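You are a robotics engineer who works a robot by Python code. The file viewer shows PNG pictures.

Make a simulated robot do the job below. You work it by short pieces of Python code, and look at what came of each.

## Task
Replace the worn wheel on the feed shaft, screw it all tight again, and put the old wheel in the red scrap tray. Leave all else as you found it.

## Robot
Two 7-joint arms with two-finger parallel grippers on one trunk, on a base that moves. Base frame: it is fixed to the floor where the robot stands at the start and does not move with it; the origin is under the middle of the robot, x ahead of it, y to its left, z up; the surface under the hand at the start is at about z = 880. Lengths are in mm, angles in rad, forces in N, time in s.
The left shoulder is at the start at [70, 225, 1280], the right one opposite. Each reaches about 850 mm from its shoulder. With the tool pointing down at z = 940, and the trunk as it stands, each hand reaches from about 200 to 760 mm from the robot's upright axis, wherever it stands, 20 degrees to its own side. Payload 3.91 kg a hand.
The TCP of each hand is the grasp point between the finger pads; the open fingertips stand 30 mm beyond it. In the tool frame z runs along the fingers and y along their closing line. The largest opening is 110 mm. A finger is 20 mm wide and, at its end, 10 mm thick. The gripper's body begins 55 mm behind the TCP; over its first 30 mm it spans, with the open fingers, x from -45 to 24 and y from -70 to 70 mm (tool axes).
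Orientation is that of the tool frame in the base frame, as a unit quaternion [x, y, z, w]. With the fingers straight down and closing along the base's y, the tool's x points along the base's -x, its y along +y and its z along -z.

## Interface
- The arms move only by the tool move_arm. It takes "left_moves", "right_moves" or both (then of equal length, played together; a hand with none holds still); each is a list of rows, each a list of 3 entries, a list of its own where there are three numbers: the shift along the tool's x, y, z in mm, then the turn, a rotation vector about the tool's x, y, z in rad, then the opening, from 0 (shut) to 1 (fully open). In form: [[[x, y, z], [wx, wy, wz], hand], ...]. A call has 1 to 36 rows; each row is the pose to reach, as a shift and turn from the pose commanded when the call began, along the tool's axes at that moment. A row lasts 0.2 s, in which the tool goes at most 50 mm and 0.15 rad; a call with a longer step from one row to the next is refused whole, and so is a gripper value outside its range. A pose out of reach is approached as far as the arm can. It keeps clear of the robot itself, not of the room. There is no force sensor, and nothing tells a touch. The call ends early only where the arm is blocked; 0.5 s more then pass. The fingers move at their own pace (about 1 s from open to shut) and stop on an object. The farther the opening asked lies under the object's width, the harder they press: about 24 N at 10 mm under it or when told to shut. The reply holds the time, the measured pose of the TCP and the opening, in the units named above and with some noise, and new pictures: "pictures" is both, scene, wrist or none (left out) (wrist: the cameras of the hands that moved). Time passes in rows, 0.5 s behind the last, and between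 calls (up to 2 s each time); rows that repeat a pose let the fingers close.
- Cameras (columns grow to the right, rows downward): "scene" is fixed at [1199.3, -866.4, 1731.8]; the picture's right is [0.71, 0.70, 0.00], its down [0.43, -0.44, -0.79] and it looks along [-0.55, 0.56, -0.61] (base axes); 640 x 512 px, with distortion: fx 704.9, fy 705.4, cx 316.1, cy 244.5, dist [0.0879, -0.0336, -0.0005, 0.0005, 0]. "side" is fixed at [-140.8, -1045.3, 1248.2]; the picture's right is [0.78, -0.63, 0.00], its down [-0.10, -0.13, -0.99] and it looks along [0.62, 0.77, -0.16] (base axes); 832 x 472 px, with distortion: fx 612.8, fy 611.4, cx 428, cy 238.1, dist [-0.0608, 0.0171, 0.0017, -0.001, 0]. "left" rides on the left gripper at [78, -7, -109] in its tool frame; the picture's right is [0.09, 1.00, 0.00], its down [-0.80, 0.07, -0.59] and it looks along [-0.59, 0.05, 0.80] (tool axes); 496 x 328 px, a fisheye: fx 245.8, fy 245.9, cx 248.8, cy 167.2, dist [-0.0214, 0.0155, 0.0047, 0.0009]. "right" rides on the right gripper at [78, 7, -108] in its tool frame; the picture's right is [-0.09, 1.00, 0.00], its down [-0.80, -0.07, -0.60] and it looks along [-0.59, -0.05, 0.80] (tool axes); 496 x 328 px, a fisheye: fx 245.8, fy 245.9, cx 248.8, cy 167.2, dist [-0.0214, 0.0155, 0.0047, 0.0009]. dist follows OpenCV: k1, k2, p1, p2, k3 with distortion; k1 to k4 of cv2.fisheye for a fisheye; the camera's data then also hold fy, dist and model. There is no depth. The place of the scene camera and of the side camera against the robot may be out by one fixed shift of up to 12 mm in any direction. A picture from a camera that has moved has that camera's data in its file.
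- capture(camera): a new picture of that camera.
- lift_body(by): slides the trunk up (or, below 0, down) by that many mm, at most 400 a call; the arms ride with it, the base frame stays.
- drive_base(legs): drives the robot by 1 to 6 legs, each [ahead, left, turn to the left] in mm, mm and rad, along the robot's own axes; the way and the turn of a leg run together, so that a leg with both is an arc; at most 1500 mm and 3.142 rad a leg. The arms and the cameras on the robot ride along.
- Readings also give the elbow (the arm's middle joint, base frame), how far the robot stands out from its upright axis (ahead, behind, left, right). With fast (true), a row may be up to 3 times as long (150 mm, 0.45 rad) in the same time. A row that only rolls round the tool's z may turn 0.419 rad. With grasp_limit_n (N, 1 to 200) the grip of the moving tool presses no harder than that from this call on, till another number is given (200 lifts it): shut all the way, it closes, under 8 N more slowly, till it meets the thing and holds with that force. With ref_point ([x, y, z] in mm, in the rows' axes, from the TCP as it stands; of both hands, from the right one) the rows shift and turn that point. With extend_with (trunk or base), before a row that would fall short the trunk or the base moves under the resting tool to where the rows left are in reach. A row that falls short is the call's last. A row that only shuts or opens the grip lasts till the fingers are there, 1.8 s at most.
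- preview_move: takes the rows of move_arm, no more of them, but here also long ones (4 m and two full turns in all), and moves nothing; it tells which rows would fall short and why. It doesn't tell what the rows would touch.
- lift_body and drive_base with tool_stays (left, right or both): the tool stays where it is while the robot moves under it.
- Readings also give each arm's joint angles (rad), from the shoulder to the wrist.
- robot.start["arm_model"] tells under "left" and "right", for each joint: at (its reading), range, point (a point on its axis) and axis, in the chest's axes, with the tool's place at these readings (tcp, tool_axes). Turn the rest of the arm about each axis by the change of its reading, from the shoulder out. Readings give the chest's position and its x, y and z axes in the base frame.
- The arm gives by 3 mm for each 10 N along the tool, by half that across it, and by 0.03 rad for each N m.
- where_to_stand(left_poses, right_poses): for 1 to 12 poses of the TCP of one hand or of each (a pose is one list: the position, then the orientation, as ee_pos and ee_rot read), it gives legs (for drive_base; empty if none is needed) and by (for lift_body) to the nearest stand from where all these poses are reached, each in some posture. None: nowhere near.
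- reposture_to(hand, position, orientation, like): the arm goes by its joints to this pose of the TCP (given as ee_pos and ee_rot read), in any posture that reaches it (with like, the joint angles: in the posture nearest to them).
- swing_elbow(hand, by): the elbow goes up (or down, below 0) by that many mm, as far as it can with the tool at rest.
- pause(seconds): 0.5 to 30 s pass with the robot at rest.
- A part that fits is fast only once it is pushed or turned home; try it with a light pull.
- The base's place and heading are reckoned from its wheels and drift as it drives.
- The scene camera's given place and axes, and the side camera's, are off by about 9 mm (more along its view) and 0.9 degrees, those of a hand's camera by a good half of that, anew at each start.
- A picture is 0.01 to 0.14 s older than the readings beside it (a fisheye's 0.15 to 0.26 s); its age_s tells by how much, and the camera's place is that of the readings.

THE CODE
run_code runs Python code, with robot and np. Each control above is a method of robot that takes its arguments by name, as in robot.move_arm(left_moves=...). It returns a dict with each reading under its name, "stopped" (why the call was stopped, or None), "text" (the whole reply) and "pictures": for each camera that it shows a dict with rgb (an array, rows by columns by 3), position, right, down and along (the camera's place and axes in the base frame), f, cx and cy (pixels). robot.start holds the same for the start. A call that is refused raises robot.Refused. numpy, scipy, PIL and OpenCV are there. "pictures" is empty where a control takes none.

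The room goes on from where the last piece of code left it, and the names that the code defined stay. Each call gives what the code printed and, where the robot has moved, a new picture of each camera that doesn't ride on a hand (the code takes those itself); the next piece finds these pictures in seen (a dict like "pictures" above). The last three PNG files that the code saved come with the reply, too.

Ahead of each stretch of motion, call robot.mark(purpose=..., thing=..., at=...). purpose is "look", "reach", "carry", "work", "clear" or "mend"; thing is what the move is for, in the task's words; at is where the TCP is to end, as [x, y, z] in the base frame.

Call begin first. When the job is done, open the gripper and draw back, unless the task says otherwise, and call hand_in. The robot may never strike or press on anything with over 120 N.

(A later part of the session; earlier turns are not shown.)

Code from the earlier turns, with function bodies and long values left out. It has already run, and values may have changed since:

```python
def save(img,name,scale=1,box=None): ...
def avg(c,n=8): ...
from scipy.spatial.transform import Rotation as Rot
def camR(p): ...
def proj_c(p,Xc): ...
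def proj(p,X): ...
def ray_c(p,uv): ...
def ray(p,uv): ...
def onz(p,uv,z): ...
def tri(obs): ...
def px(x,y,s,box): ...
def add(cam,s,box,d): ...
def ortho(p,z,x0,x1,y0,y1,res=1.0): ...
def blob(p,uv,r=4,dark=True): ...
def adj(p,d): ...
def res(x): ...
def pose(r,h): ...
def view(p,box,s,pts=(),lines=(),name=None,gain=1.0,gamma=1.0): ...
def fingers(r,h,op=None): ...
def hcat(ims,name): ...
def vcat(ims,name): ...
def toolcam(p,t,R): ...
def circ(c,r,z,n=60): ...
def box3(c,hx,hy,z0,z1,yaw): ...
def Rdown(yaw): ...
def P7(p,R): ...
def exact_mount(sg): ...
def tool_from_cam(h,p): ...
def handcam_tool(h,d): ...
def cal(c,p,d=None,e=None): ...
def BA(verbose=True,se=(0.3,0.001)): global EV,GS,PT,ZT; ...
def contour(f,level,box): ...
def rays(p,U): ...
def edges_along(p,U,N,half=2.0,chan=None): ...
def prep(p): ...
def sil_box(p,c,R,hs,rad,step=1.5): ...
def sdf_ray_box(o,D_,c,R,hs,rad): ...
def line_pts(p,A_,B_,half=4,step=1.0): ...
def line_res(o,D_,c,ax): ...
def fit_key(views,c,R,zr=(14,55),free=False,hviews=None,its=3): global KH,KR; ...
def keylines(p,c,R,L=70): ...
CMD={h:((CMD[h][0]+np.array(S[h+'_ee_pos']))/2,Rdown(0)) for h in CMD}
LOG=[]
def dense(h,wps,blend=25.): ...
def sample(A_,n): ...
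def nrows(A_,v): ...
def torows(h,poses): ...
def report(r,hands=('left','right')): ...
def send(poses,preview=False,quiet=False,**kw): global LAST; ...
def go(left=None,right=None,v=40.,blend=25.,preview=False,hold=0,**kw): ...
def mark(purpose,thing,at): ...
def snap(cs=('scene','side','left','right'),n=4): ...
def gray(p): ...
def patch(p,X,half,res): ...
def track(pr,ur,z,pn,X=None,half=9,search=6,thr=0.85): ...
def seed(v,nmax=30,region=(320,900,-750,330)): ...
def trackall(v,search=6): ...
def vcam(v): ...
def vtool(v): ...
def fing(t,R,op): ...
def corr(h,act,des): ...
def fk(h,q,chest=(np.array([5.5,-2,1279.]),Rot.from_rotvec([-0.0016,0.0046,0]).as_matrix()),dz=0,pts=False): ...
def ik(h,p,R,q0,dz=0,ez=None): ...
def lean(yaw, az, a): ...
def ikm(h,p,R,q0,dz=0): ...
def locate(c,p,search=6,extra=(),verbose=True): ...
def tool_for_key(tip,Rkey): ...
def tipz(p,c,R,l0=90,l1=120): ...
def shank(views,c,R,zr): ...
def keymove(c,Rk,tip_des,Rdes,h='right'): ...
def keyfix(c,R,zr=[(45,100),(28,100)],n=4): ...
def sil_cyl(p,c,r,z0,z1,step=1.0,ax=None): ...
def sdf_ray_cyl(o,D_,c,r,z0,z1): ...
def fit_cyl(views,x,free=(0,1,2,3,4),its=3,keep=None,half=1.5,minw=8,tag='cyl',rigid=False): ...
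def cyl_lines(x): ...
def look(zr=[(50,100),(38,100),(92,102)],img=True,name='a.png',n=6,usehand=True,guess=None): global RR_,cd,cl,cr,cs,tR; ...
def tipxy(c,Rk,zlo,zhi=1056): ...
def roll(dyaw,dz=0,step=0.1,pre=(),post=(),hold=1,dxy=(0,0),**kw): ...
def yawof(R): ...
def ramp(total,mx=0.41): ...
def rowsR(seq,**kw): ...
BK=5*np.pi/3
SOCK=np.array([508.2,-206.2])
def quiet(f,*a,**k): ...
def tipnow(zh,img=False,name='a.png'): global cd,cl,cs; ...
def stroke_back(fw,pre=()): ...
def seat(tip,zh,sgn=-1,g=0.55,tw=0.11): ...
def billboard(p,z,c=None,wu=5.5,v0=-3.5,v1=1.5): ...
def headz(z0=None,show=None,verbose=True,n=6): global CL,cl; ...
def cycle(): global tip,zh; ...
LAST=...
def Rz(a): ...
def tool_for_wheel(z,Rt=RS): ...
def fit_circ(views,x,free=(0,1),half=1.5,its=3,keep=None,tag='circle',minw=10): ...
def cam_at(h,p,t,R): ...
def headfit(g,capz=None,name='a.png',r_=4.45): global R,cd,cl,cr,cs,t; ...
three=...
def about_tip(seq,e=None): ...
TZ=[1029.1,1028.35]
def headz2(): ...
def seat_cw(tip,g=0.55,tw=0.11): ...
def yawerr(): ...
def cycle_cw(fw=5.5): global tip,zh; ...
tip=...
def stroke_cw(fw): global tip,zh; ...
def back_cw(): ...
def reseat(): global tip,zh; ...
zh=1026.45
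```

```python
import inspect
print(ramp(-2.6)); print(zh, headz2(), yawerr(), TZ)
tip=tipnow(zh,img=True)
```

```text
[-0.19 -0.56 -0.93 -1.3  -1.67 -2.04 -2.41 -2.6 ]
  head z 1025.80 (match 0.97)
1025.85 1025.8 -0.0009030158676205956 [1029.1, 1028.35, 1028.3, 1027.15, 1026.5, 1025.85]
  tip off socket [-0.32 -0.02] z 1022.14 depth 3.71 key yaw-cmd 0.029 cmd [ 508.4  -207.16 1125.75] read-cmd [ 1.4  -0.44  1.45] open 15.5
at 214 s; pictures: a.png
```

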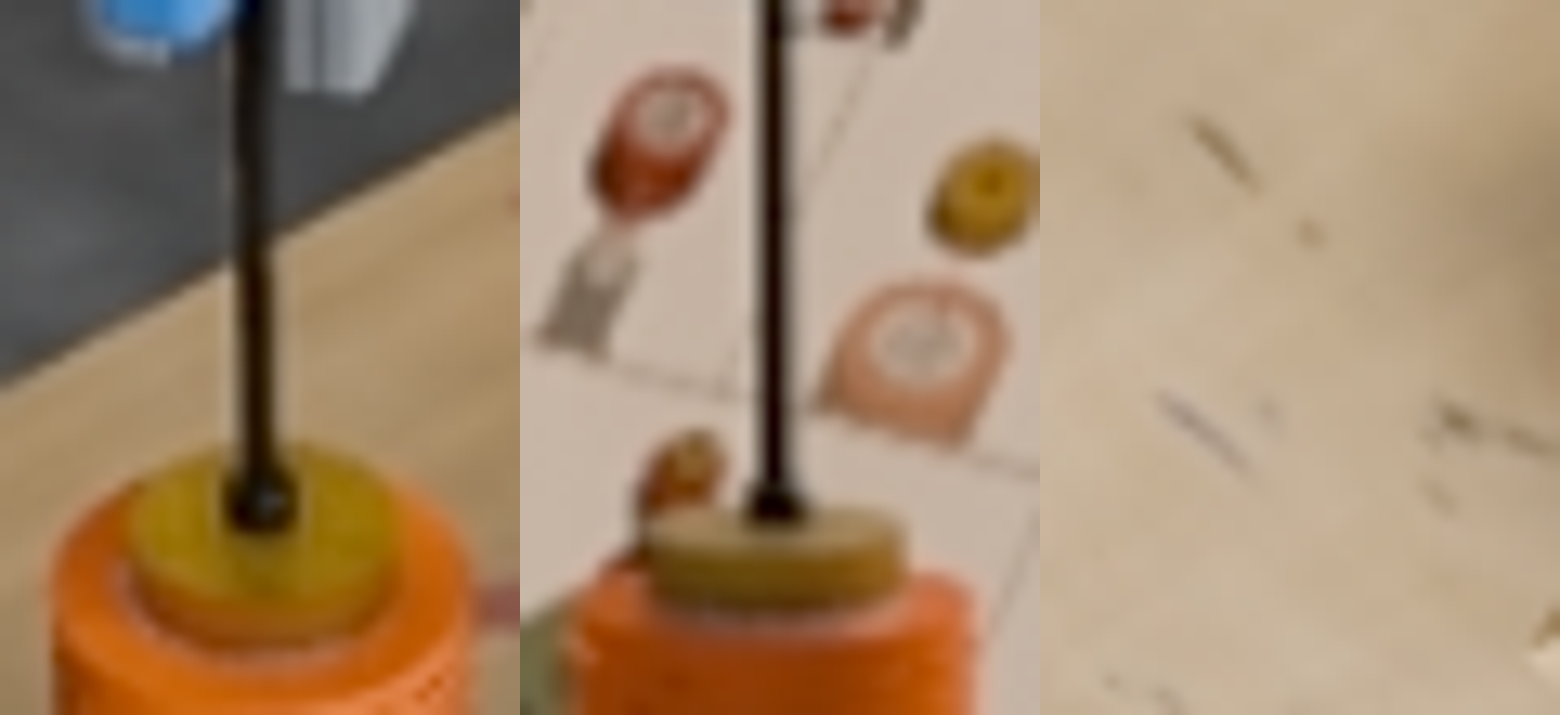

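```python
mark('work','screw',CMD['right'][0])
stroke_cw(2.6)
print(headz2(), yawerr(), LAST['right_opening'])
```

```text
stroke end: lag 0.007 open 15.5 j7 -0.058 yaw 2.584
  tip off socket [-0.13 -0.48] z 1022.09 depth 3.37 key yaw-cmd -0.036 cmd [ 508.4  -207.16 1125.75] read-cmd [-0.3   0.26  0.85] open 15.5
  head z 1025.45 (match 0.95)
1025.45 -0.006538293575959217 15.5
at 216 s; pictures: scene, side
```

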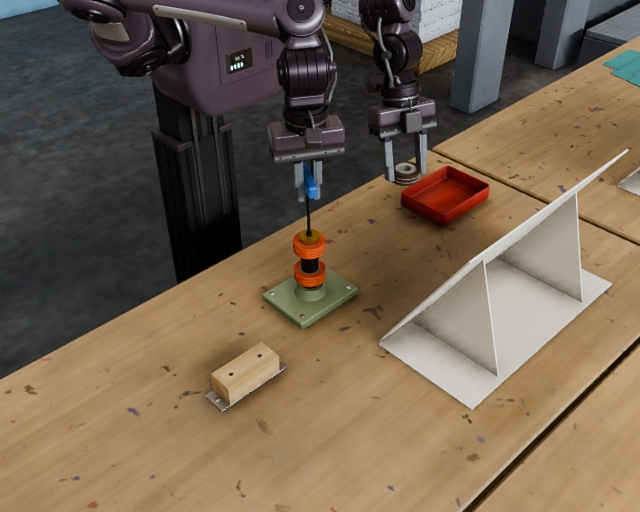

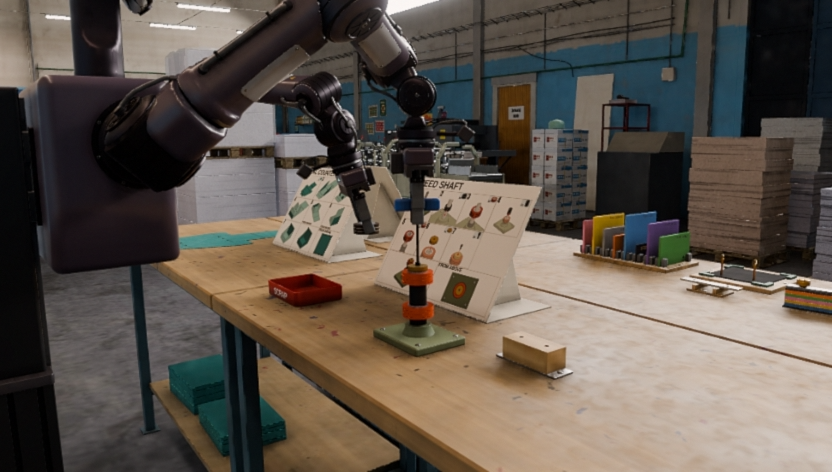

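```python
def lagnow(): return -yawerr()
done=0
for a in (0.8,0.35,0.3,0.3,0.3):
    seq=[(0,0,0,-a*f) for f in ((0.3,0.7,1.0) if a>0.5 else (0.55,1.0))]
    rowsR(seq,quiet=True); done+=a
    print('turned %.2f lag %.4f open %.1f yaw %.3f j7 %.3f'%(done,lagnow(),LAST['right_opening'],yawof(CMD['right'][1]),LAST['right_joint angles'][6]),LAST['stopped'])
    if LAST['stopped'] or lagnow()>0.013 or LAST['right_opening']>15.9: break
zh=headz2(); tip=tipnow(zh,img=True)
```

```text
turned 0.80 lag -0.0078 open 15.5 yaw 1.784 j7 0.738 None
turned 1.15 lag -0.0019 open 15.5 yaw 1.434 j7 1.096 None
turned 1.45 lag 0.0021 open 15.5 yaw 1.134 j7 1.395 None
turned 1.75 lag -0.0024 open 15.5 yaw 0.834 j7 1.684 None
turned 2.05 lag 0.0026 open 15.5 yaw 0.534 j7 1.988 None
  head z 1025.30 (match 0.97)
  tip off socket [-0.49 -0.36] z 1022.23 depth 3.07 key yaw-cmd 0.017 cmd [ 508.4  -207.16 1125.75] read-cmd [0.   1.36 0.25] open 15.5
at 221 s; pictures: scene, side, a.png
```

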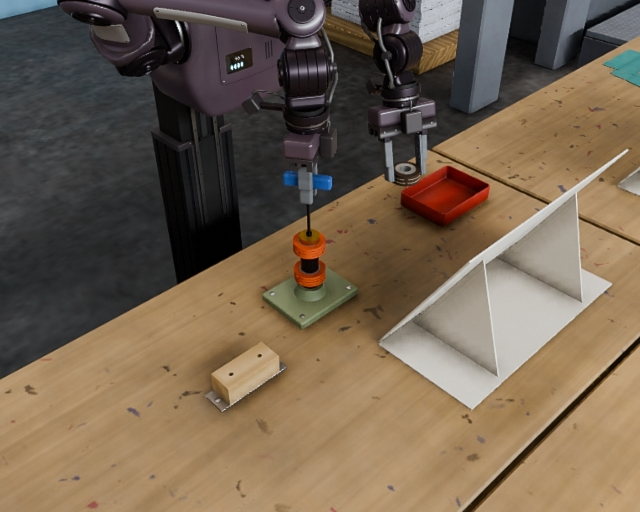

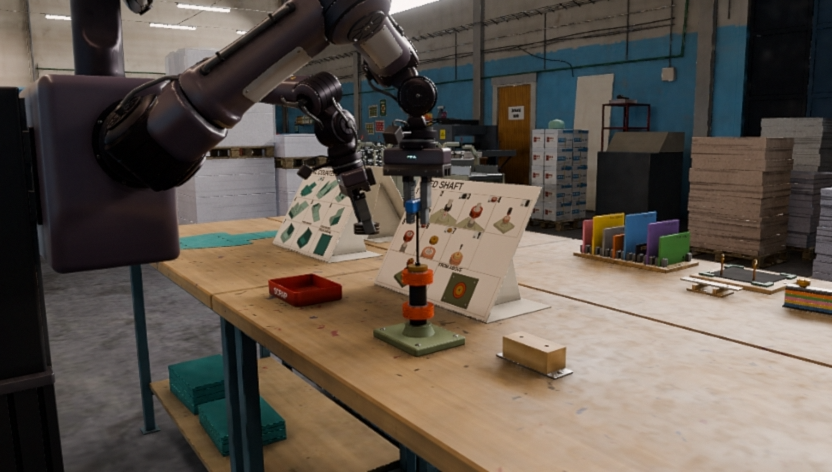

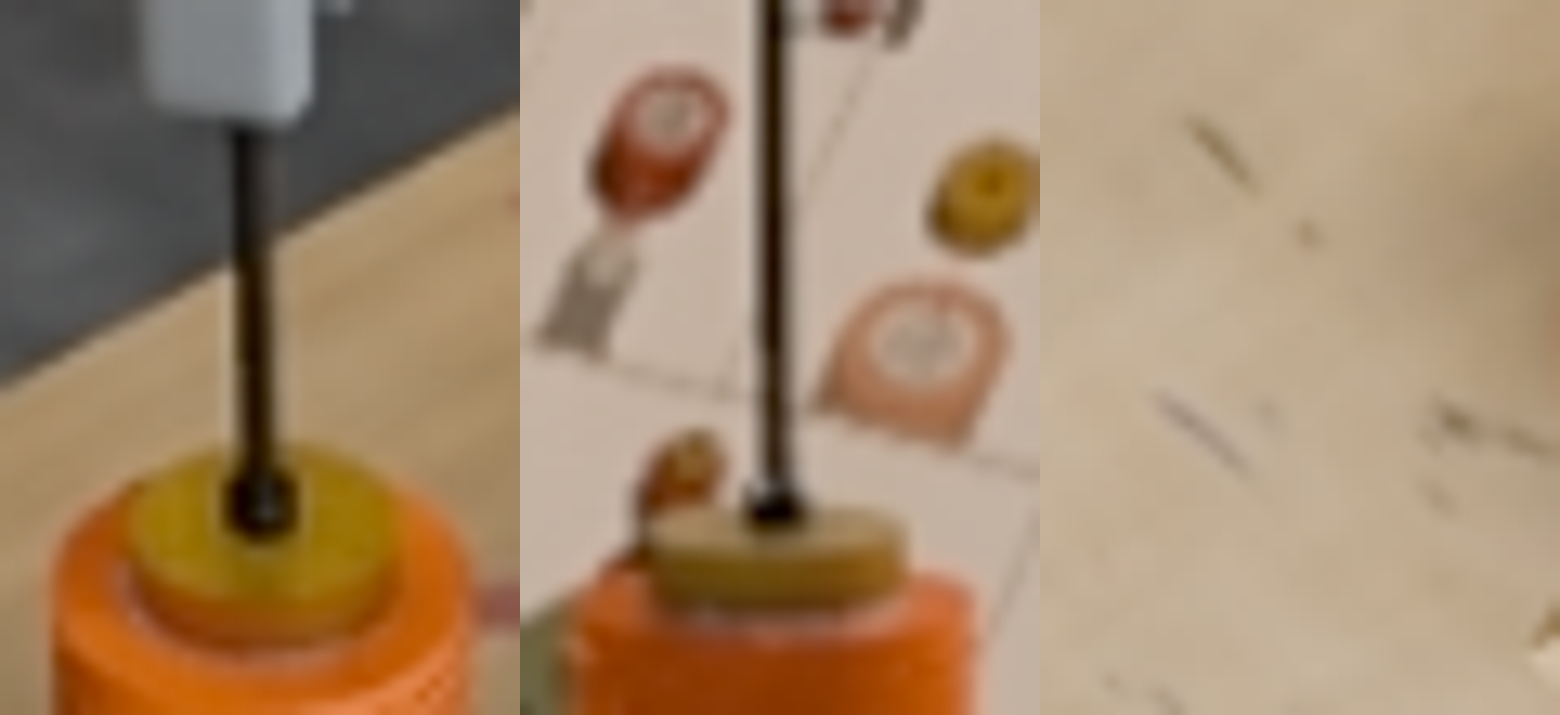

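```python
for t,d in LOG:
    (pc,Rc),(pm,Rm)=d['right']
    if np.linalg.norm(pc[:2]-SOCK)<5 and pc[2]<1140:
        print(t,'z %.1f'%pc[2],'yaw %.3f'%(yawof(Rc)%(2*np.pi)),'lag(ccw+) %.4f'%(-Rot.from_matrix(Rc.T@Rm).as_rotvec()[2]))
```

```text
14.0 z 1117.0 yaw 6.033 lag(ccw+) -0.0047
32.8 z 1136.5 yaw 6.033 lag(ccw+) 0.0055
33.9 z 1130.2 yaw 6.033 lag(ccw+) 0.0055
35.2 z 1124.9 yaw 6.033 lag(ccw+) 0.0053
38.2 z 1123.4 yaw 0.900 lag(ccw+) -0.0004
41.6 z 1123.4 yaw 5.250 lag(ccw+) -0.0024
45.8 z 1129.9 yaw 6.237 lag(ccw+) 0.0020
46.9 z 1123.9 yaw 6.237 lag(ccw+) -0.0000
48.0 z 1124.4 yaw 5.967 lag(ccw+) 0.0048
51.3 z 1124.4 yaw 5.184 lag(ccw+) 0.0025
55.3 z 1132.2 yaw 6.081 lag(ccw+) 0.0036
56.7 z 1125.0 yaw 5.971 lag(ccw+) 0.0007
60.0 z 1125.0 yaw 5.188 lag(ccw+) 0.0013
64.0 z 1132.8 yaw 6.085 lag(ccw+) -0.0004
65.4 z 1125.9 yaw 5.975 lag(ccw+) 0.0027
68.7 z 1125.9 yaw 5.192 lag(ccw+) 0.0017
72.6 z 1133.7 yaw 6.089 lag(ccw+) -0.0004
74.0 z 1126.5 yaw 5.979 lag(ccw+) 0.0029
77.5 z 1126.5 yaw 5.196 lag(ccw+) 0.0032
81.6 z 1134.3 yaw 6.093 lag(ccw+) 0.0037
83.0 z 1127.6 yaw 5.983 lag(ccw+) -0.0031
86.3 z 1127.6 yaw 5.200 lag(ccw+) 0.0054
90.4 z 1135.4 yaw 6.097 lag(ccw+) 0.0037
149.5 z 1052.2 yaw 1.571 lag(ccw+) -0.0014
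150.6 z 1048.0 yaw 1.571 lag(ccw+) -0.0014
151.9 z 1044.2 yaw 1.571 lag(ccw+) -0.0014
153.0 z 1041.7 yaw 1.571 lag(ccw+) -0.0014
153.8 z 1041.7 yaw 1.571 lag(ccw+) -0.0014
168.9 z 1139.7 yaw 5.250 lag(ccw+) -0.0041
170.1 z 1135.1 yaw 5.250 lag(ccw+) -0.0041
173.1 z 1130.3 yaw 4.100 lag(ccw+) 0.0002
179.6 z 1128.3 yaw 5.983 lag(ccw+) -0.0030
183.5 z 1136.0 yaw 5.086 lag(ccw+) 0.0034
184.9 z 1128.2 yaw 5.196 lag(ccw+) 0.0005
185.9 z 1134.0 yaw 5.196 lag(ccw+) 0.0005
187.2 z 1128.2 yaw 5.046 lag(ccw+) 0.0018
190.8 z 1128.2 yaw 5.979 lag(ccw+) -0.0033
195.0 z 1133.2 yaw 5.082 lag(ccw+) -0.0014
196.3 z 1127.1 yaw 5.192 lag(ccw+) -0.0027
199.8 z 1127.1 yaw 5.975 lag(ccw+) -0.0052
204.0 z 1132.2 yaw 5.078 lag(ccw+) -0.0002
205.3 z 1126.4 yaw 5.188 lag(ccw+) -0.0014
208.6 z 1126.4 yaw 5.971 lag(ccw+) 0.0008
212.9 z 1131.4 yaw 5.074 lag(ccw+) -0.0045
214.3 z 1125.8 yaw 5.184 lag(ccw+) 0.0009
216.4 z 1125.8 yaw 2.584 lag(ccw+) 0.0065
217.6 z 1125.8 yaw 1.784 lag(ccw+) -0.0078
218.5 z 1125.8 yaw 1.434 lag(ccw+) -0.0019
219.4 z 1125.8 yaw 1.134 lag(ccw+) 0.0021
220.4 z 1125.8 yaw 0.834 lag(ccw+) -0.0024
221.1 z 1125.8 yaw 0.534 lag(ccw+) 0.0026
at 221 s; pictures: none, as the robot has not moved
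```

```python
for a in (0.3,0.3,0.26):
    rowsR([(0,0,0,-a*f) for f in (0.55,1.0)],quiet=True); done+=a
    print('turned %.2f lag %.4f open %.1f yaw %.3f j7 %.3f'%(done,lagnow(),LAST['right_opening'],yawof(CMD['right'][1]),LAST['right_joint angles'][6]),LAST['stopped'])
    if LAST['stopped'] or lagnow()>0.013 or LAST['right_opening']>15.9: break
zh=headz2(); tip=tipnow(zh,img=True); print(LAST["right joints allow a turn about the tool's z of"])
```

```text
turned 2.35 lag 0.0086 open 15.5 yaw 0.234 j7 2.292 None
turned 2.65 lag 0.0041 open 15.5 yaw -0.066 j7 2.580 None
turned 2.91 lag 0.0027 open 15.5 yaw -0.326 j7 2.829 None
  head z 1025.15 (match 0.98)
  tip off socket [-0.42 -0.14] z 1021.19 depth 3.96 key yaw-cmd 0.021 cmd [ 508.4  -207.16 1125.75] read-cmd [0.4  1.06 0.15] open 15.5
[0.175, -5.934]
at 223 s; pictures: scene, side, a.png
```

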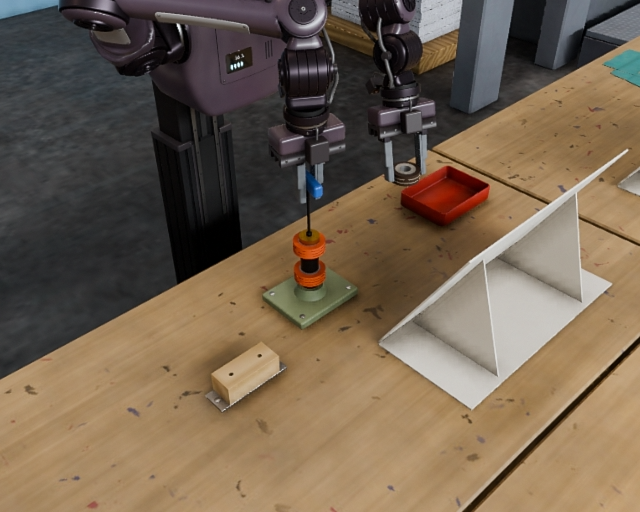

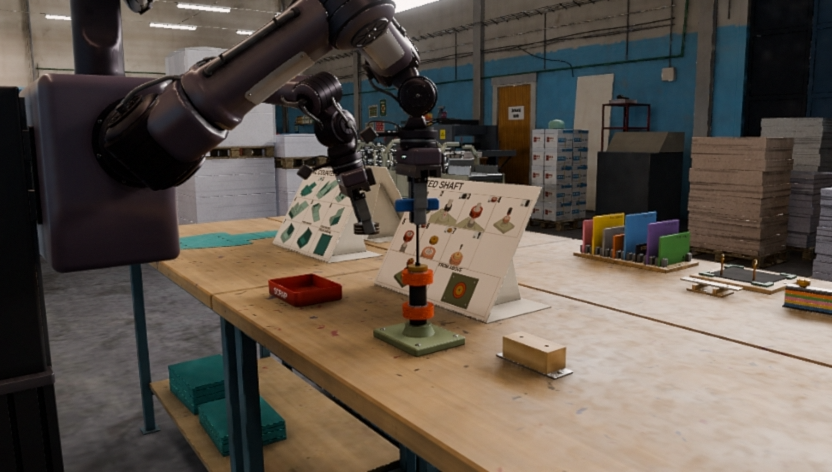

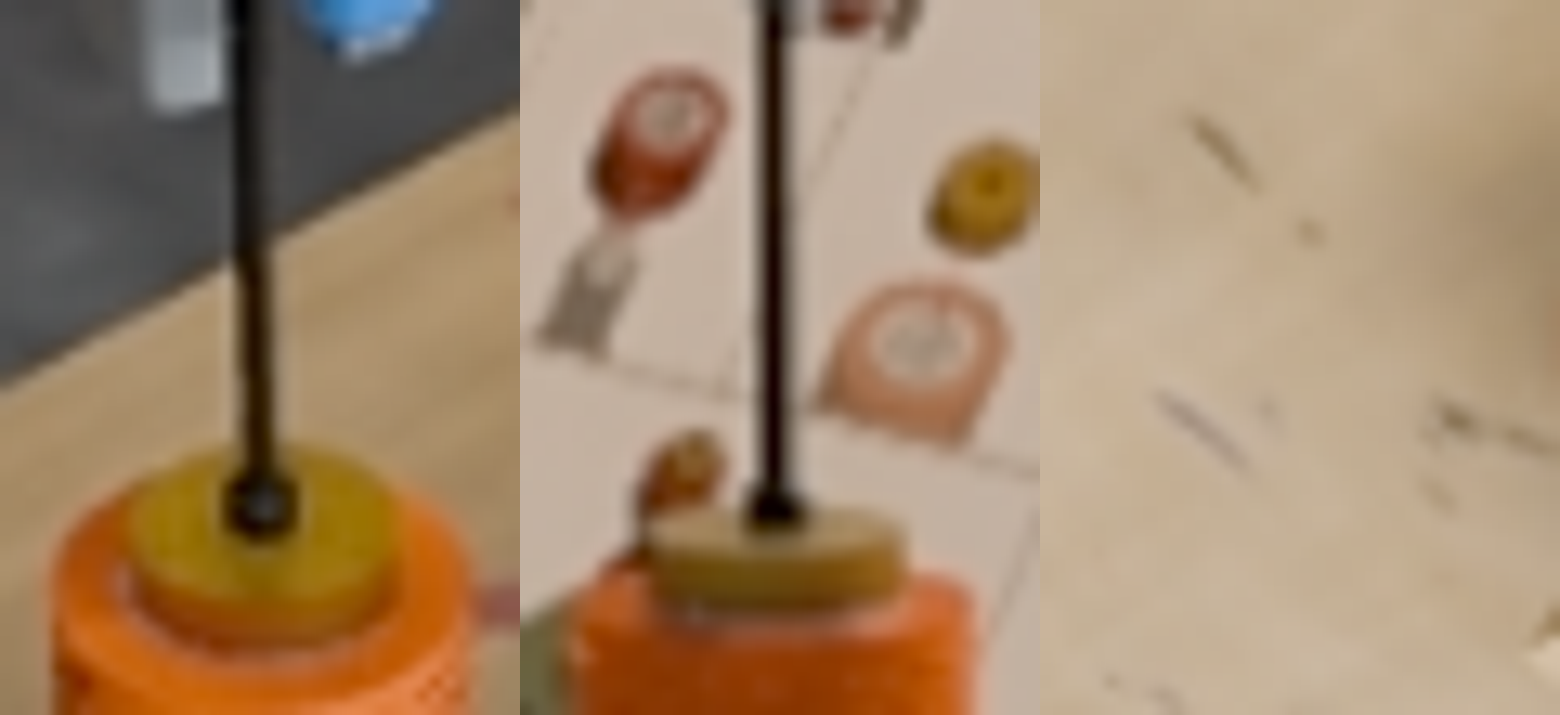

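```python
B0=snap(('scene','side','right','left'),8)
p1,p2=cal('scene',B0['scene']),cal('side',B0['side'])
hcat([view(p1,(280,222,340,312),10,gamma=0.7),view(p2,(388,255,448,345),10,gamma=0.7)],'a.png')
from PIL import Image
Image.fromarray(np.clip(B0['right']['rgb'],0,255).astype(np.uint8)).resize((1488,984),Image.BICUBIC).save('b.png')
Image.fromarray(np.clip(B0['left']['rgb'],0,255).astype(np.uint8)).resize((1488,984),Image.BICUBIC).save('c.png')
print(BK)
```

```text
5.235987755982989
at 223 s; pictures: a.png, b.png, c.png
```

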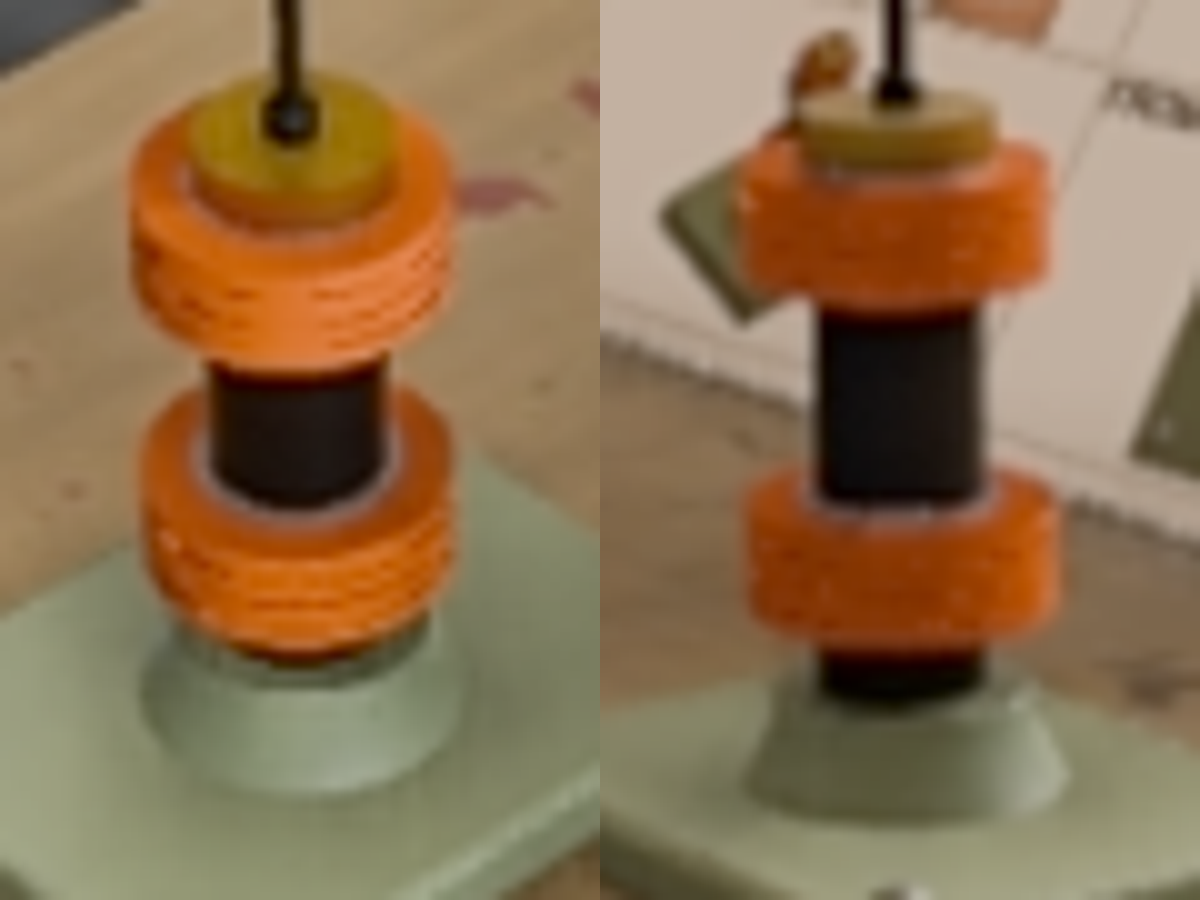

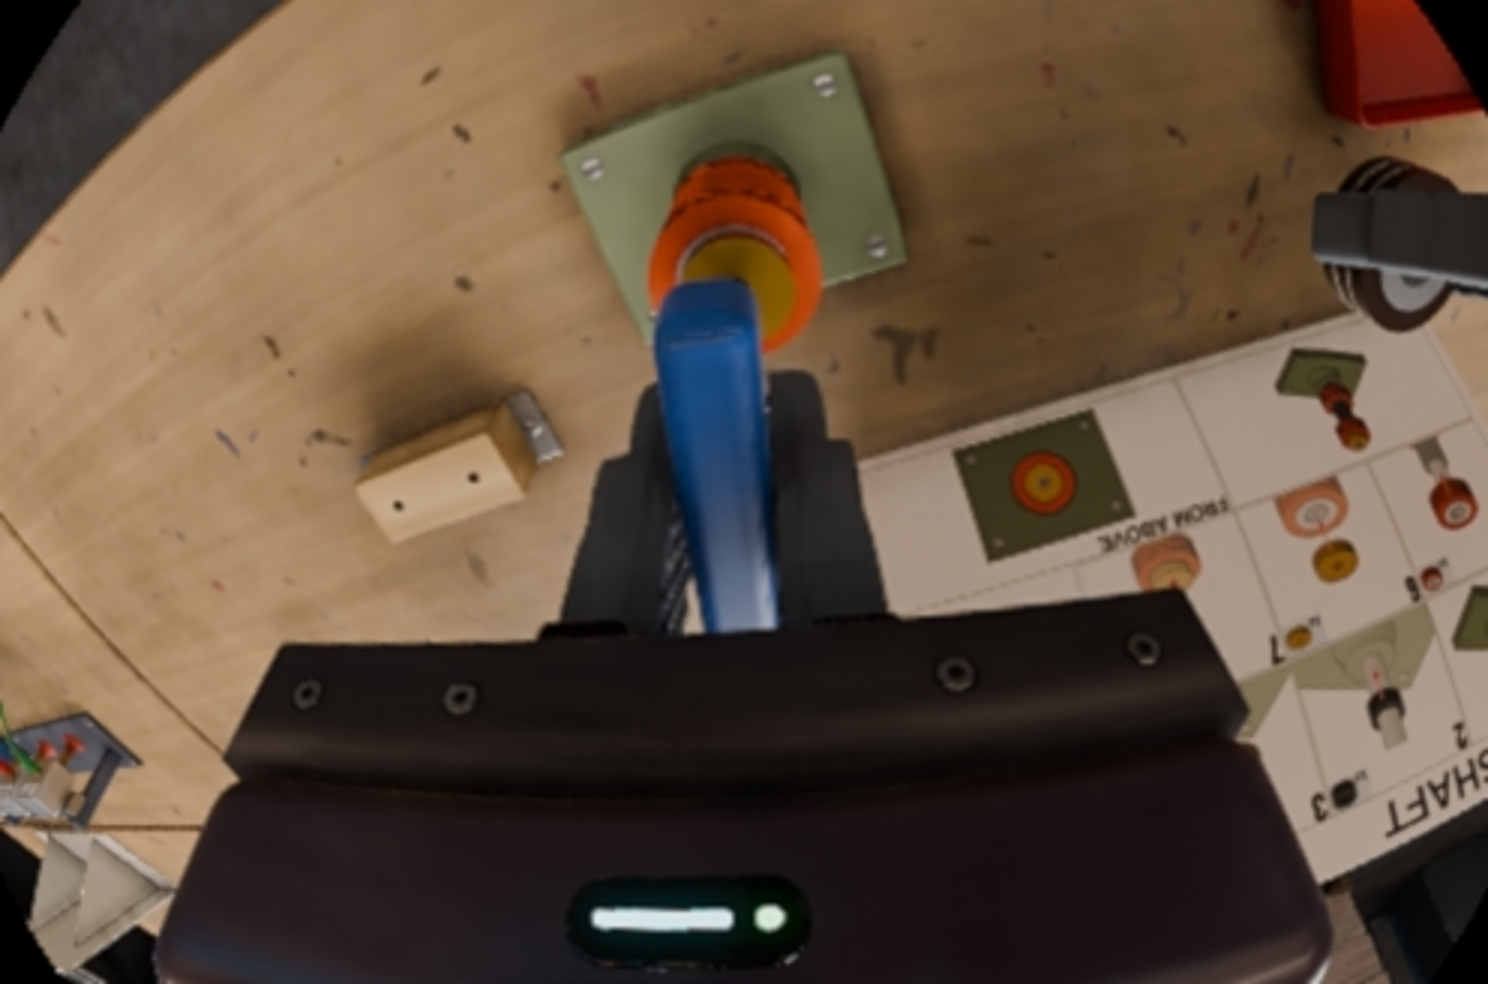

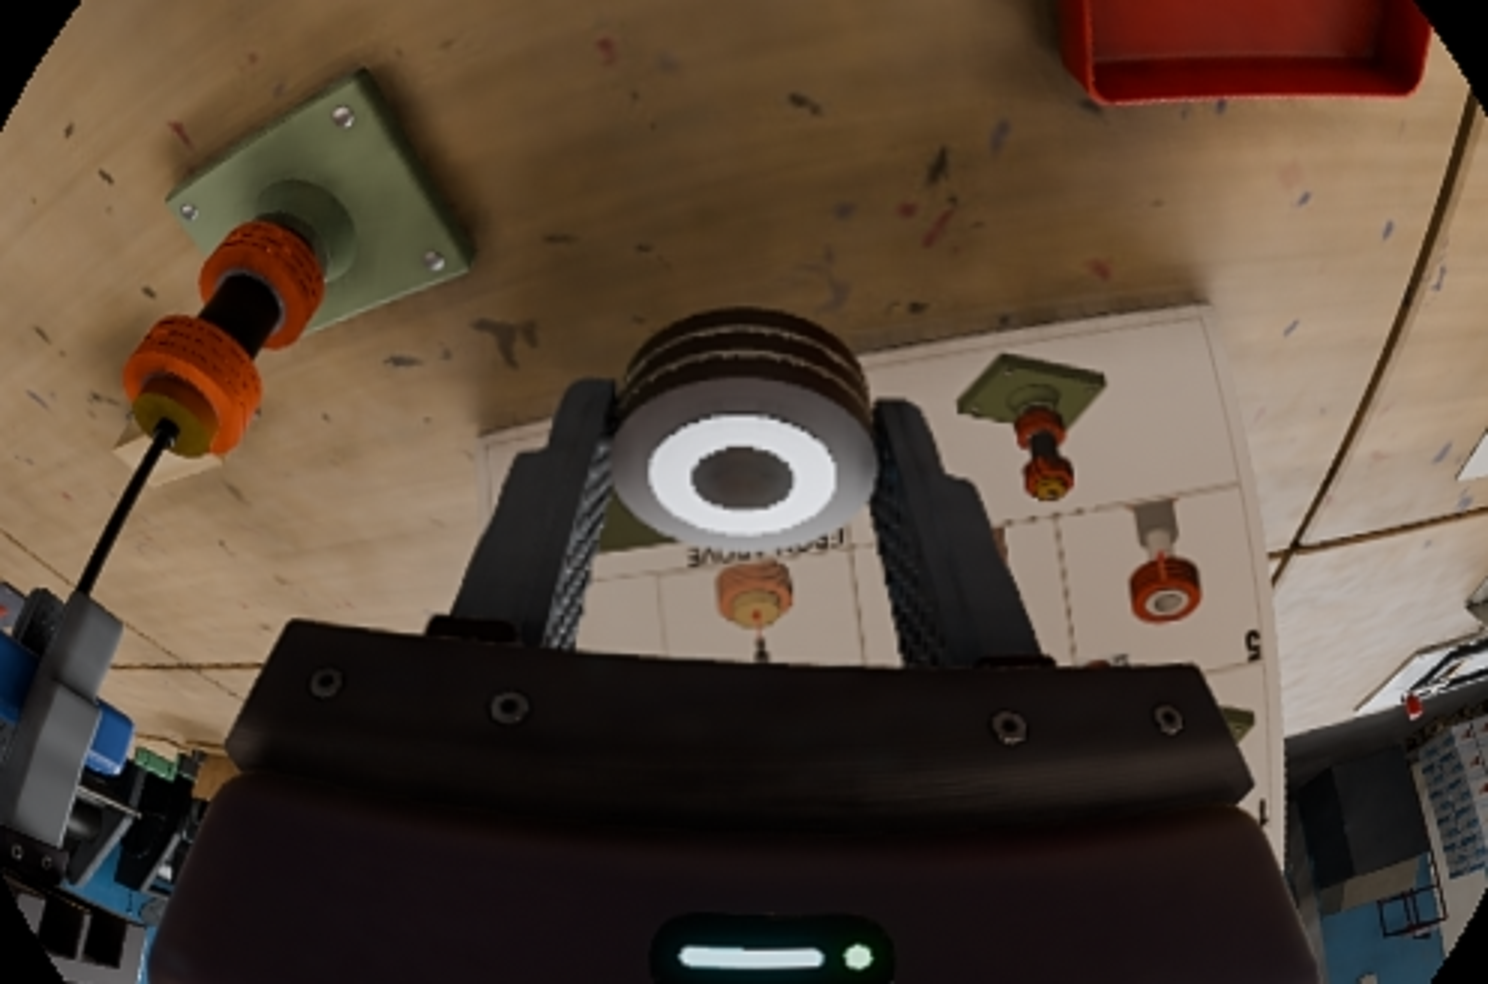

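```python
BK=np.pi
zh=1025.15
ok=reseat(); print(ok, zh, tip, 'yaw',yawof(CMD['right'][1]), LAST['right_opening'])
```

```text
head z 1025.10 (match 0.97)
  tip off socket [ 0.31 -1.46] z 1027.05 depth -1.95 key yaw-cmd -0.010 cmd [ 508.4  -207.16 1130.85] read-cmd [ 0.1  -0.34  0.45] open 15.5
  tip off socket [ 0.07 -0.13] z 1022.03 depth 3.07 key yaw-cmd 0.012 cmd [ 508.2  -206.22 1125.  ] read-cmd [0.3  0.62 2.2 ] open 15.5
True 1025.1 [ 508.27 -206.33 1022.03] yaw 3.075543677521751 15.5
at 228 s; pictures: scene, side
```

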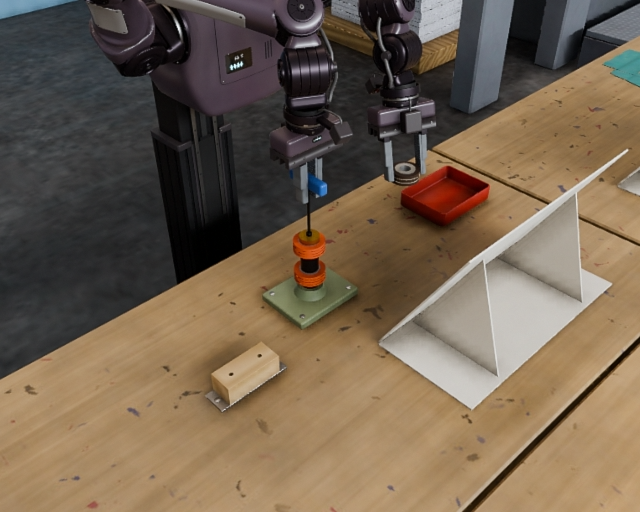

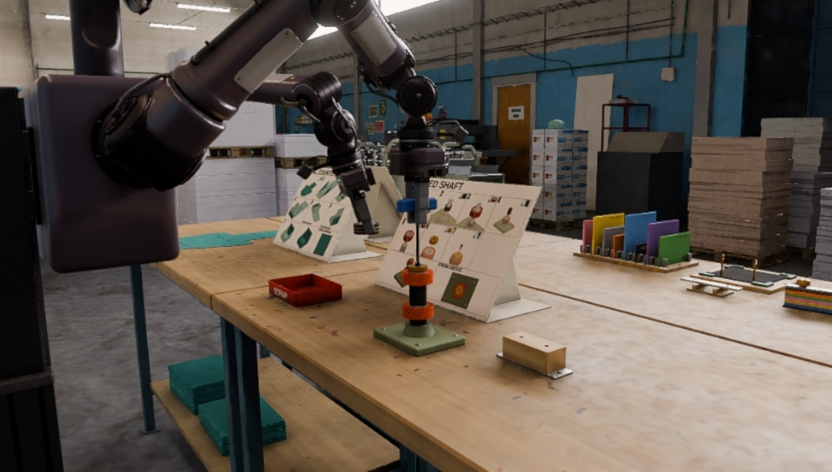

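```python
done=0
for a in (0.45,0.3,0.3,0.3):
    rowsR([(0,0,0,-a*f) for f in (0.55,1.0)],quiet=True); done+=a
    print('turned %.2f lag %.4f open %.1f yaw %.3f j7 %.3f'%(done,lagnow(),LAST['right_opening'],yawof(CMD['right'][1]),LAST['right_joint angles'][6]),LAST['stopped'])
    if LAST['stopped'] or lagnow()>0.013 or LAST['right_opening']>15.9: break
zh=headz2(); tip=tipnow(zh)
B1=snap(('scene','side','right','left'),8)
hcat([view(cal('scene',B0['scene']),(280,222,340,312),8,gamma=0.7),view(cal('scene',B1['scene']),(280,222,340,312),8,gamma=0.7),view(cal('side',B0['side']),(388,255,448,345),8,gamma=0.7),view(cal('side',B1['side']),(388,255,448,345),8,gamma=0.7)],'a.png')
```

```text
turned 0.45 lag 0.0125 open 15.5 yaw 2.626 j7 -0.082 None
turned 0.75 lag 0.0105 open 15.5 yaw 2.326 j7 0.199 None
turned 1.05 lag 0.0033 open 15.5 yaw 2.026 j7 0.503 None
turned 1.35 lag 0.0038 open 15.5 yaw 1.726 j7 0.805 None
  head z 1025.10 (match 0.97)
  tip off socket [-0.3  -0.35] z 1021.91 depth 3.19 key yaw-cmd 0.004 cmd [ 508.2  -206.22 1125.  ] read-cmd [-0.4   0.72  1.1 ] open 15.5
at 231 s; pictures: scene, side, a.png
```

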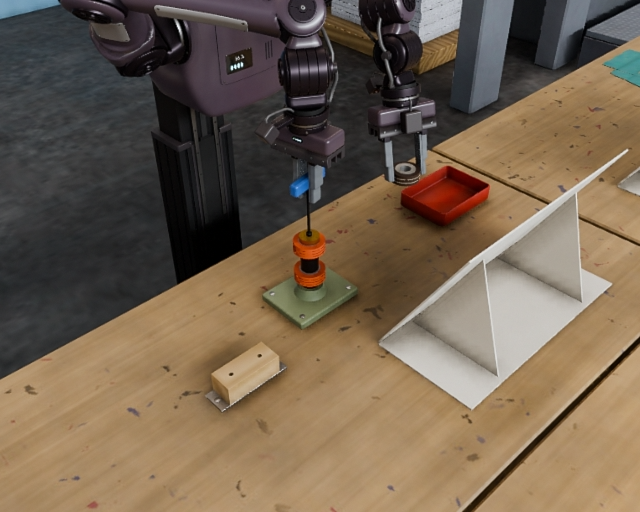

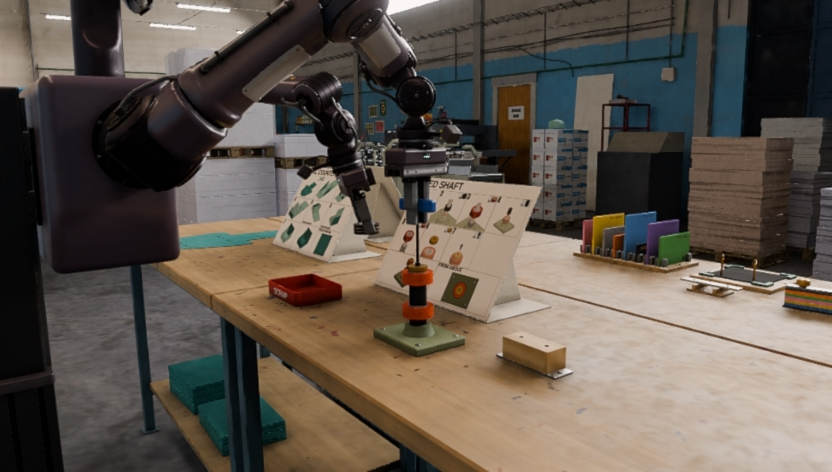

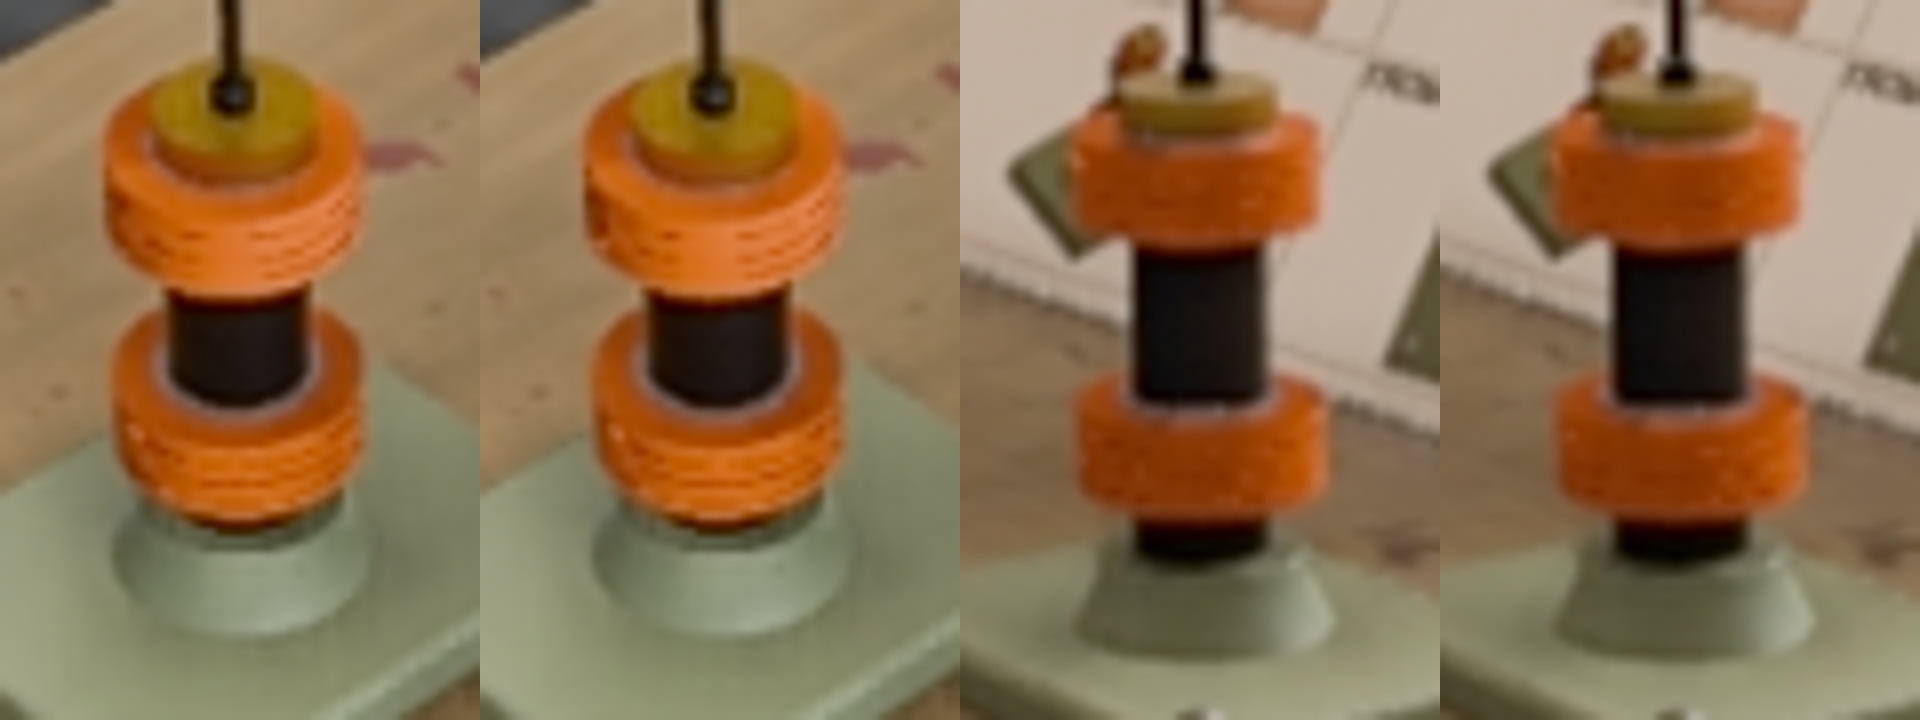

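```python
def U8(a): return np.clip(a,0,255).astype(np.uint8)
def crop(a,box,s): return np.array(Image.fromarray(U8(a[box[1]:box[3],box[0]:box[2]])).resize(((box[2]-box[0])*s,(box[3]-box[1])*s),Image.BICUBIC))
def dif(a,b,k=4):
    a=a.astype(float); b=b.astype(float); b=b*a.mean((0,1))/b.mean((0,1)); return 128+k*(b-a)
bx=(200,60,300,220)
Image.fromarray(np.hstack([crop(B0['right']['rgb'],bx,6),crop(B1['right']['rgb'],bx,6),crop(dif(B0['right']['rgb'],B1['right']['rgb'],2),bx,6)])).save('a.png')
Image.fromarray(np.hstack([crop(dif(B0['scene']['rgb'],B1['scene']['rgb']),(280,222,340,312),9),crop(dif(B0['side']['rgb'],B1['side']['rgb']),(388,255,448,345),9),crop(dif(B0['left']['rgb'],B1['left']['rgb']),(35,65,115,155),9)])).save('b.png')
# stored right-camera pictures
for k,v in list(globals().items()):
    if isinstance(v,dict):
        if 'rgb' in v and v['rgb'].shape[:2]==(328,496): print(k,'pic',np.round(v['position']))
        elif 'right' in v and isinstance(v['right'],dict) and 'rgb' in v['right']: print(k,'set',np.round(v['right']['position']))
r=robot.capture(camera='right'); print([k for k in r])
```

```text
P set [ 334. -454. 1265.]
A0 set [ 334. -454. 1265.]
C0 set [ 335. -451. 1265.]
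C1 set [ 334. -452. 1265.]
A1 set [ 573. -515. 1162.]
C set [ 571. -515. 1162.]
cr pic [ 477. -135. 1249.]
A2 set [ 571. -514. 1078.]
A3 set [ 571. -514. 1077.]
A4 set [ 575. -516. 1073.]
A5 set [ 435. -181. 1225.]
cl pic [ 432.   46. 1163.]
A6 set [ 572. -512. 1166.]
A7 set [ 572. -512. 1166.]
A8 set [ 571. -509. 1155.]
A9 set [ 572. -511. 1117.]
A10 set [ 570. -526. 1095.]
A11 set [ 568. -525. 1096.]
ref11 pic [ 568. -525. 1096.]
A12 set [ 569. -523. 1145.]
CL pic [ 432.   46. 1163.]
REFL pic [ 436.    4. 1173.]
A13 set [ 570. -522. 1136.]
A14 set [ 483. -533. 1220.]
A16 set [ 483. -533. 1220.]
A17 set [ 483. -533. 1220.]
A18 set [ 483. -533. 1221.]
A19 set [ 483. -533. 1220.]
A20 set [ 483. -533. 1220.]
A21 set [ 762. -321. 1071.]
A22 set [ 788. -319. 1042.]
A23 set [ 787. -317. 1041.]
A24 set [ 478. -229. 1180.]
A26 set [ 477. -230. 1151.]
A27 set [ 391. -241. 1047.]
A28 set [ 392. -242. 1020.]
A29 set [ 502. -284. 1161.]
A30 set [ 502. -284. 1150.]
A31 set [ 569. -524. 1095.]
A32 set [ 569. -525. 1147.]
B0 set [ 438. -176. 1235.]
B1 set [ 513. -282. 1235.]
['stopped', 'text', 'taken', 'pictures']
at 231 s; pictures: a.png, b.png
```

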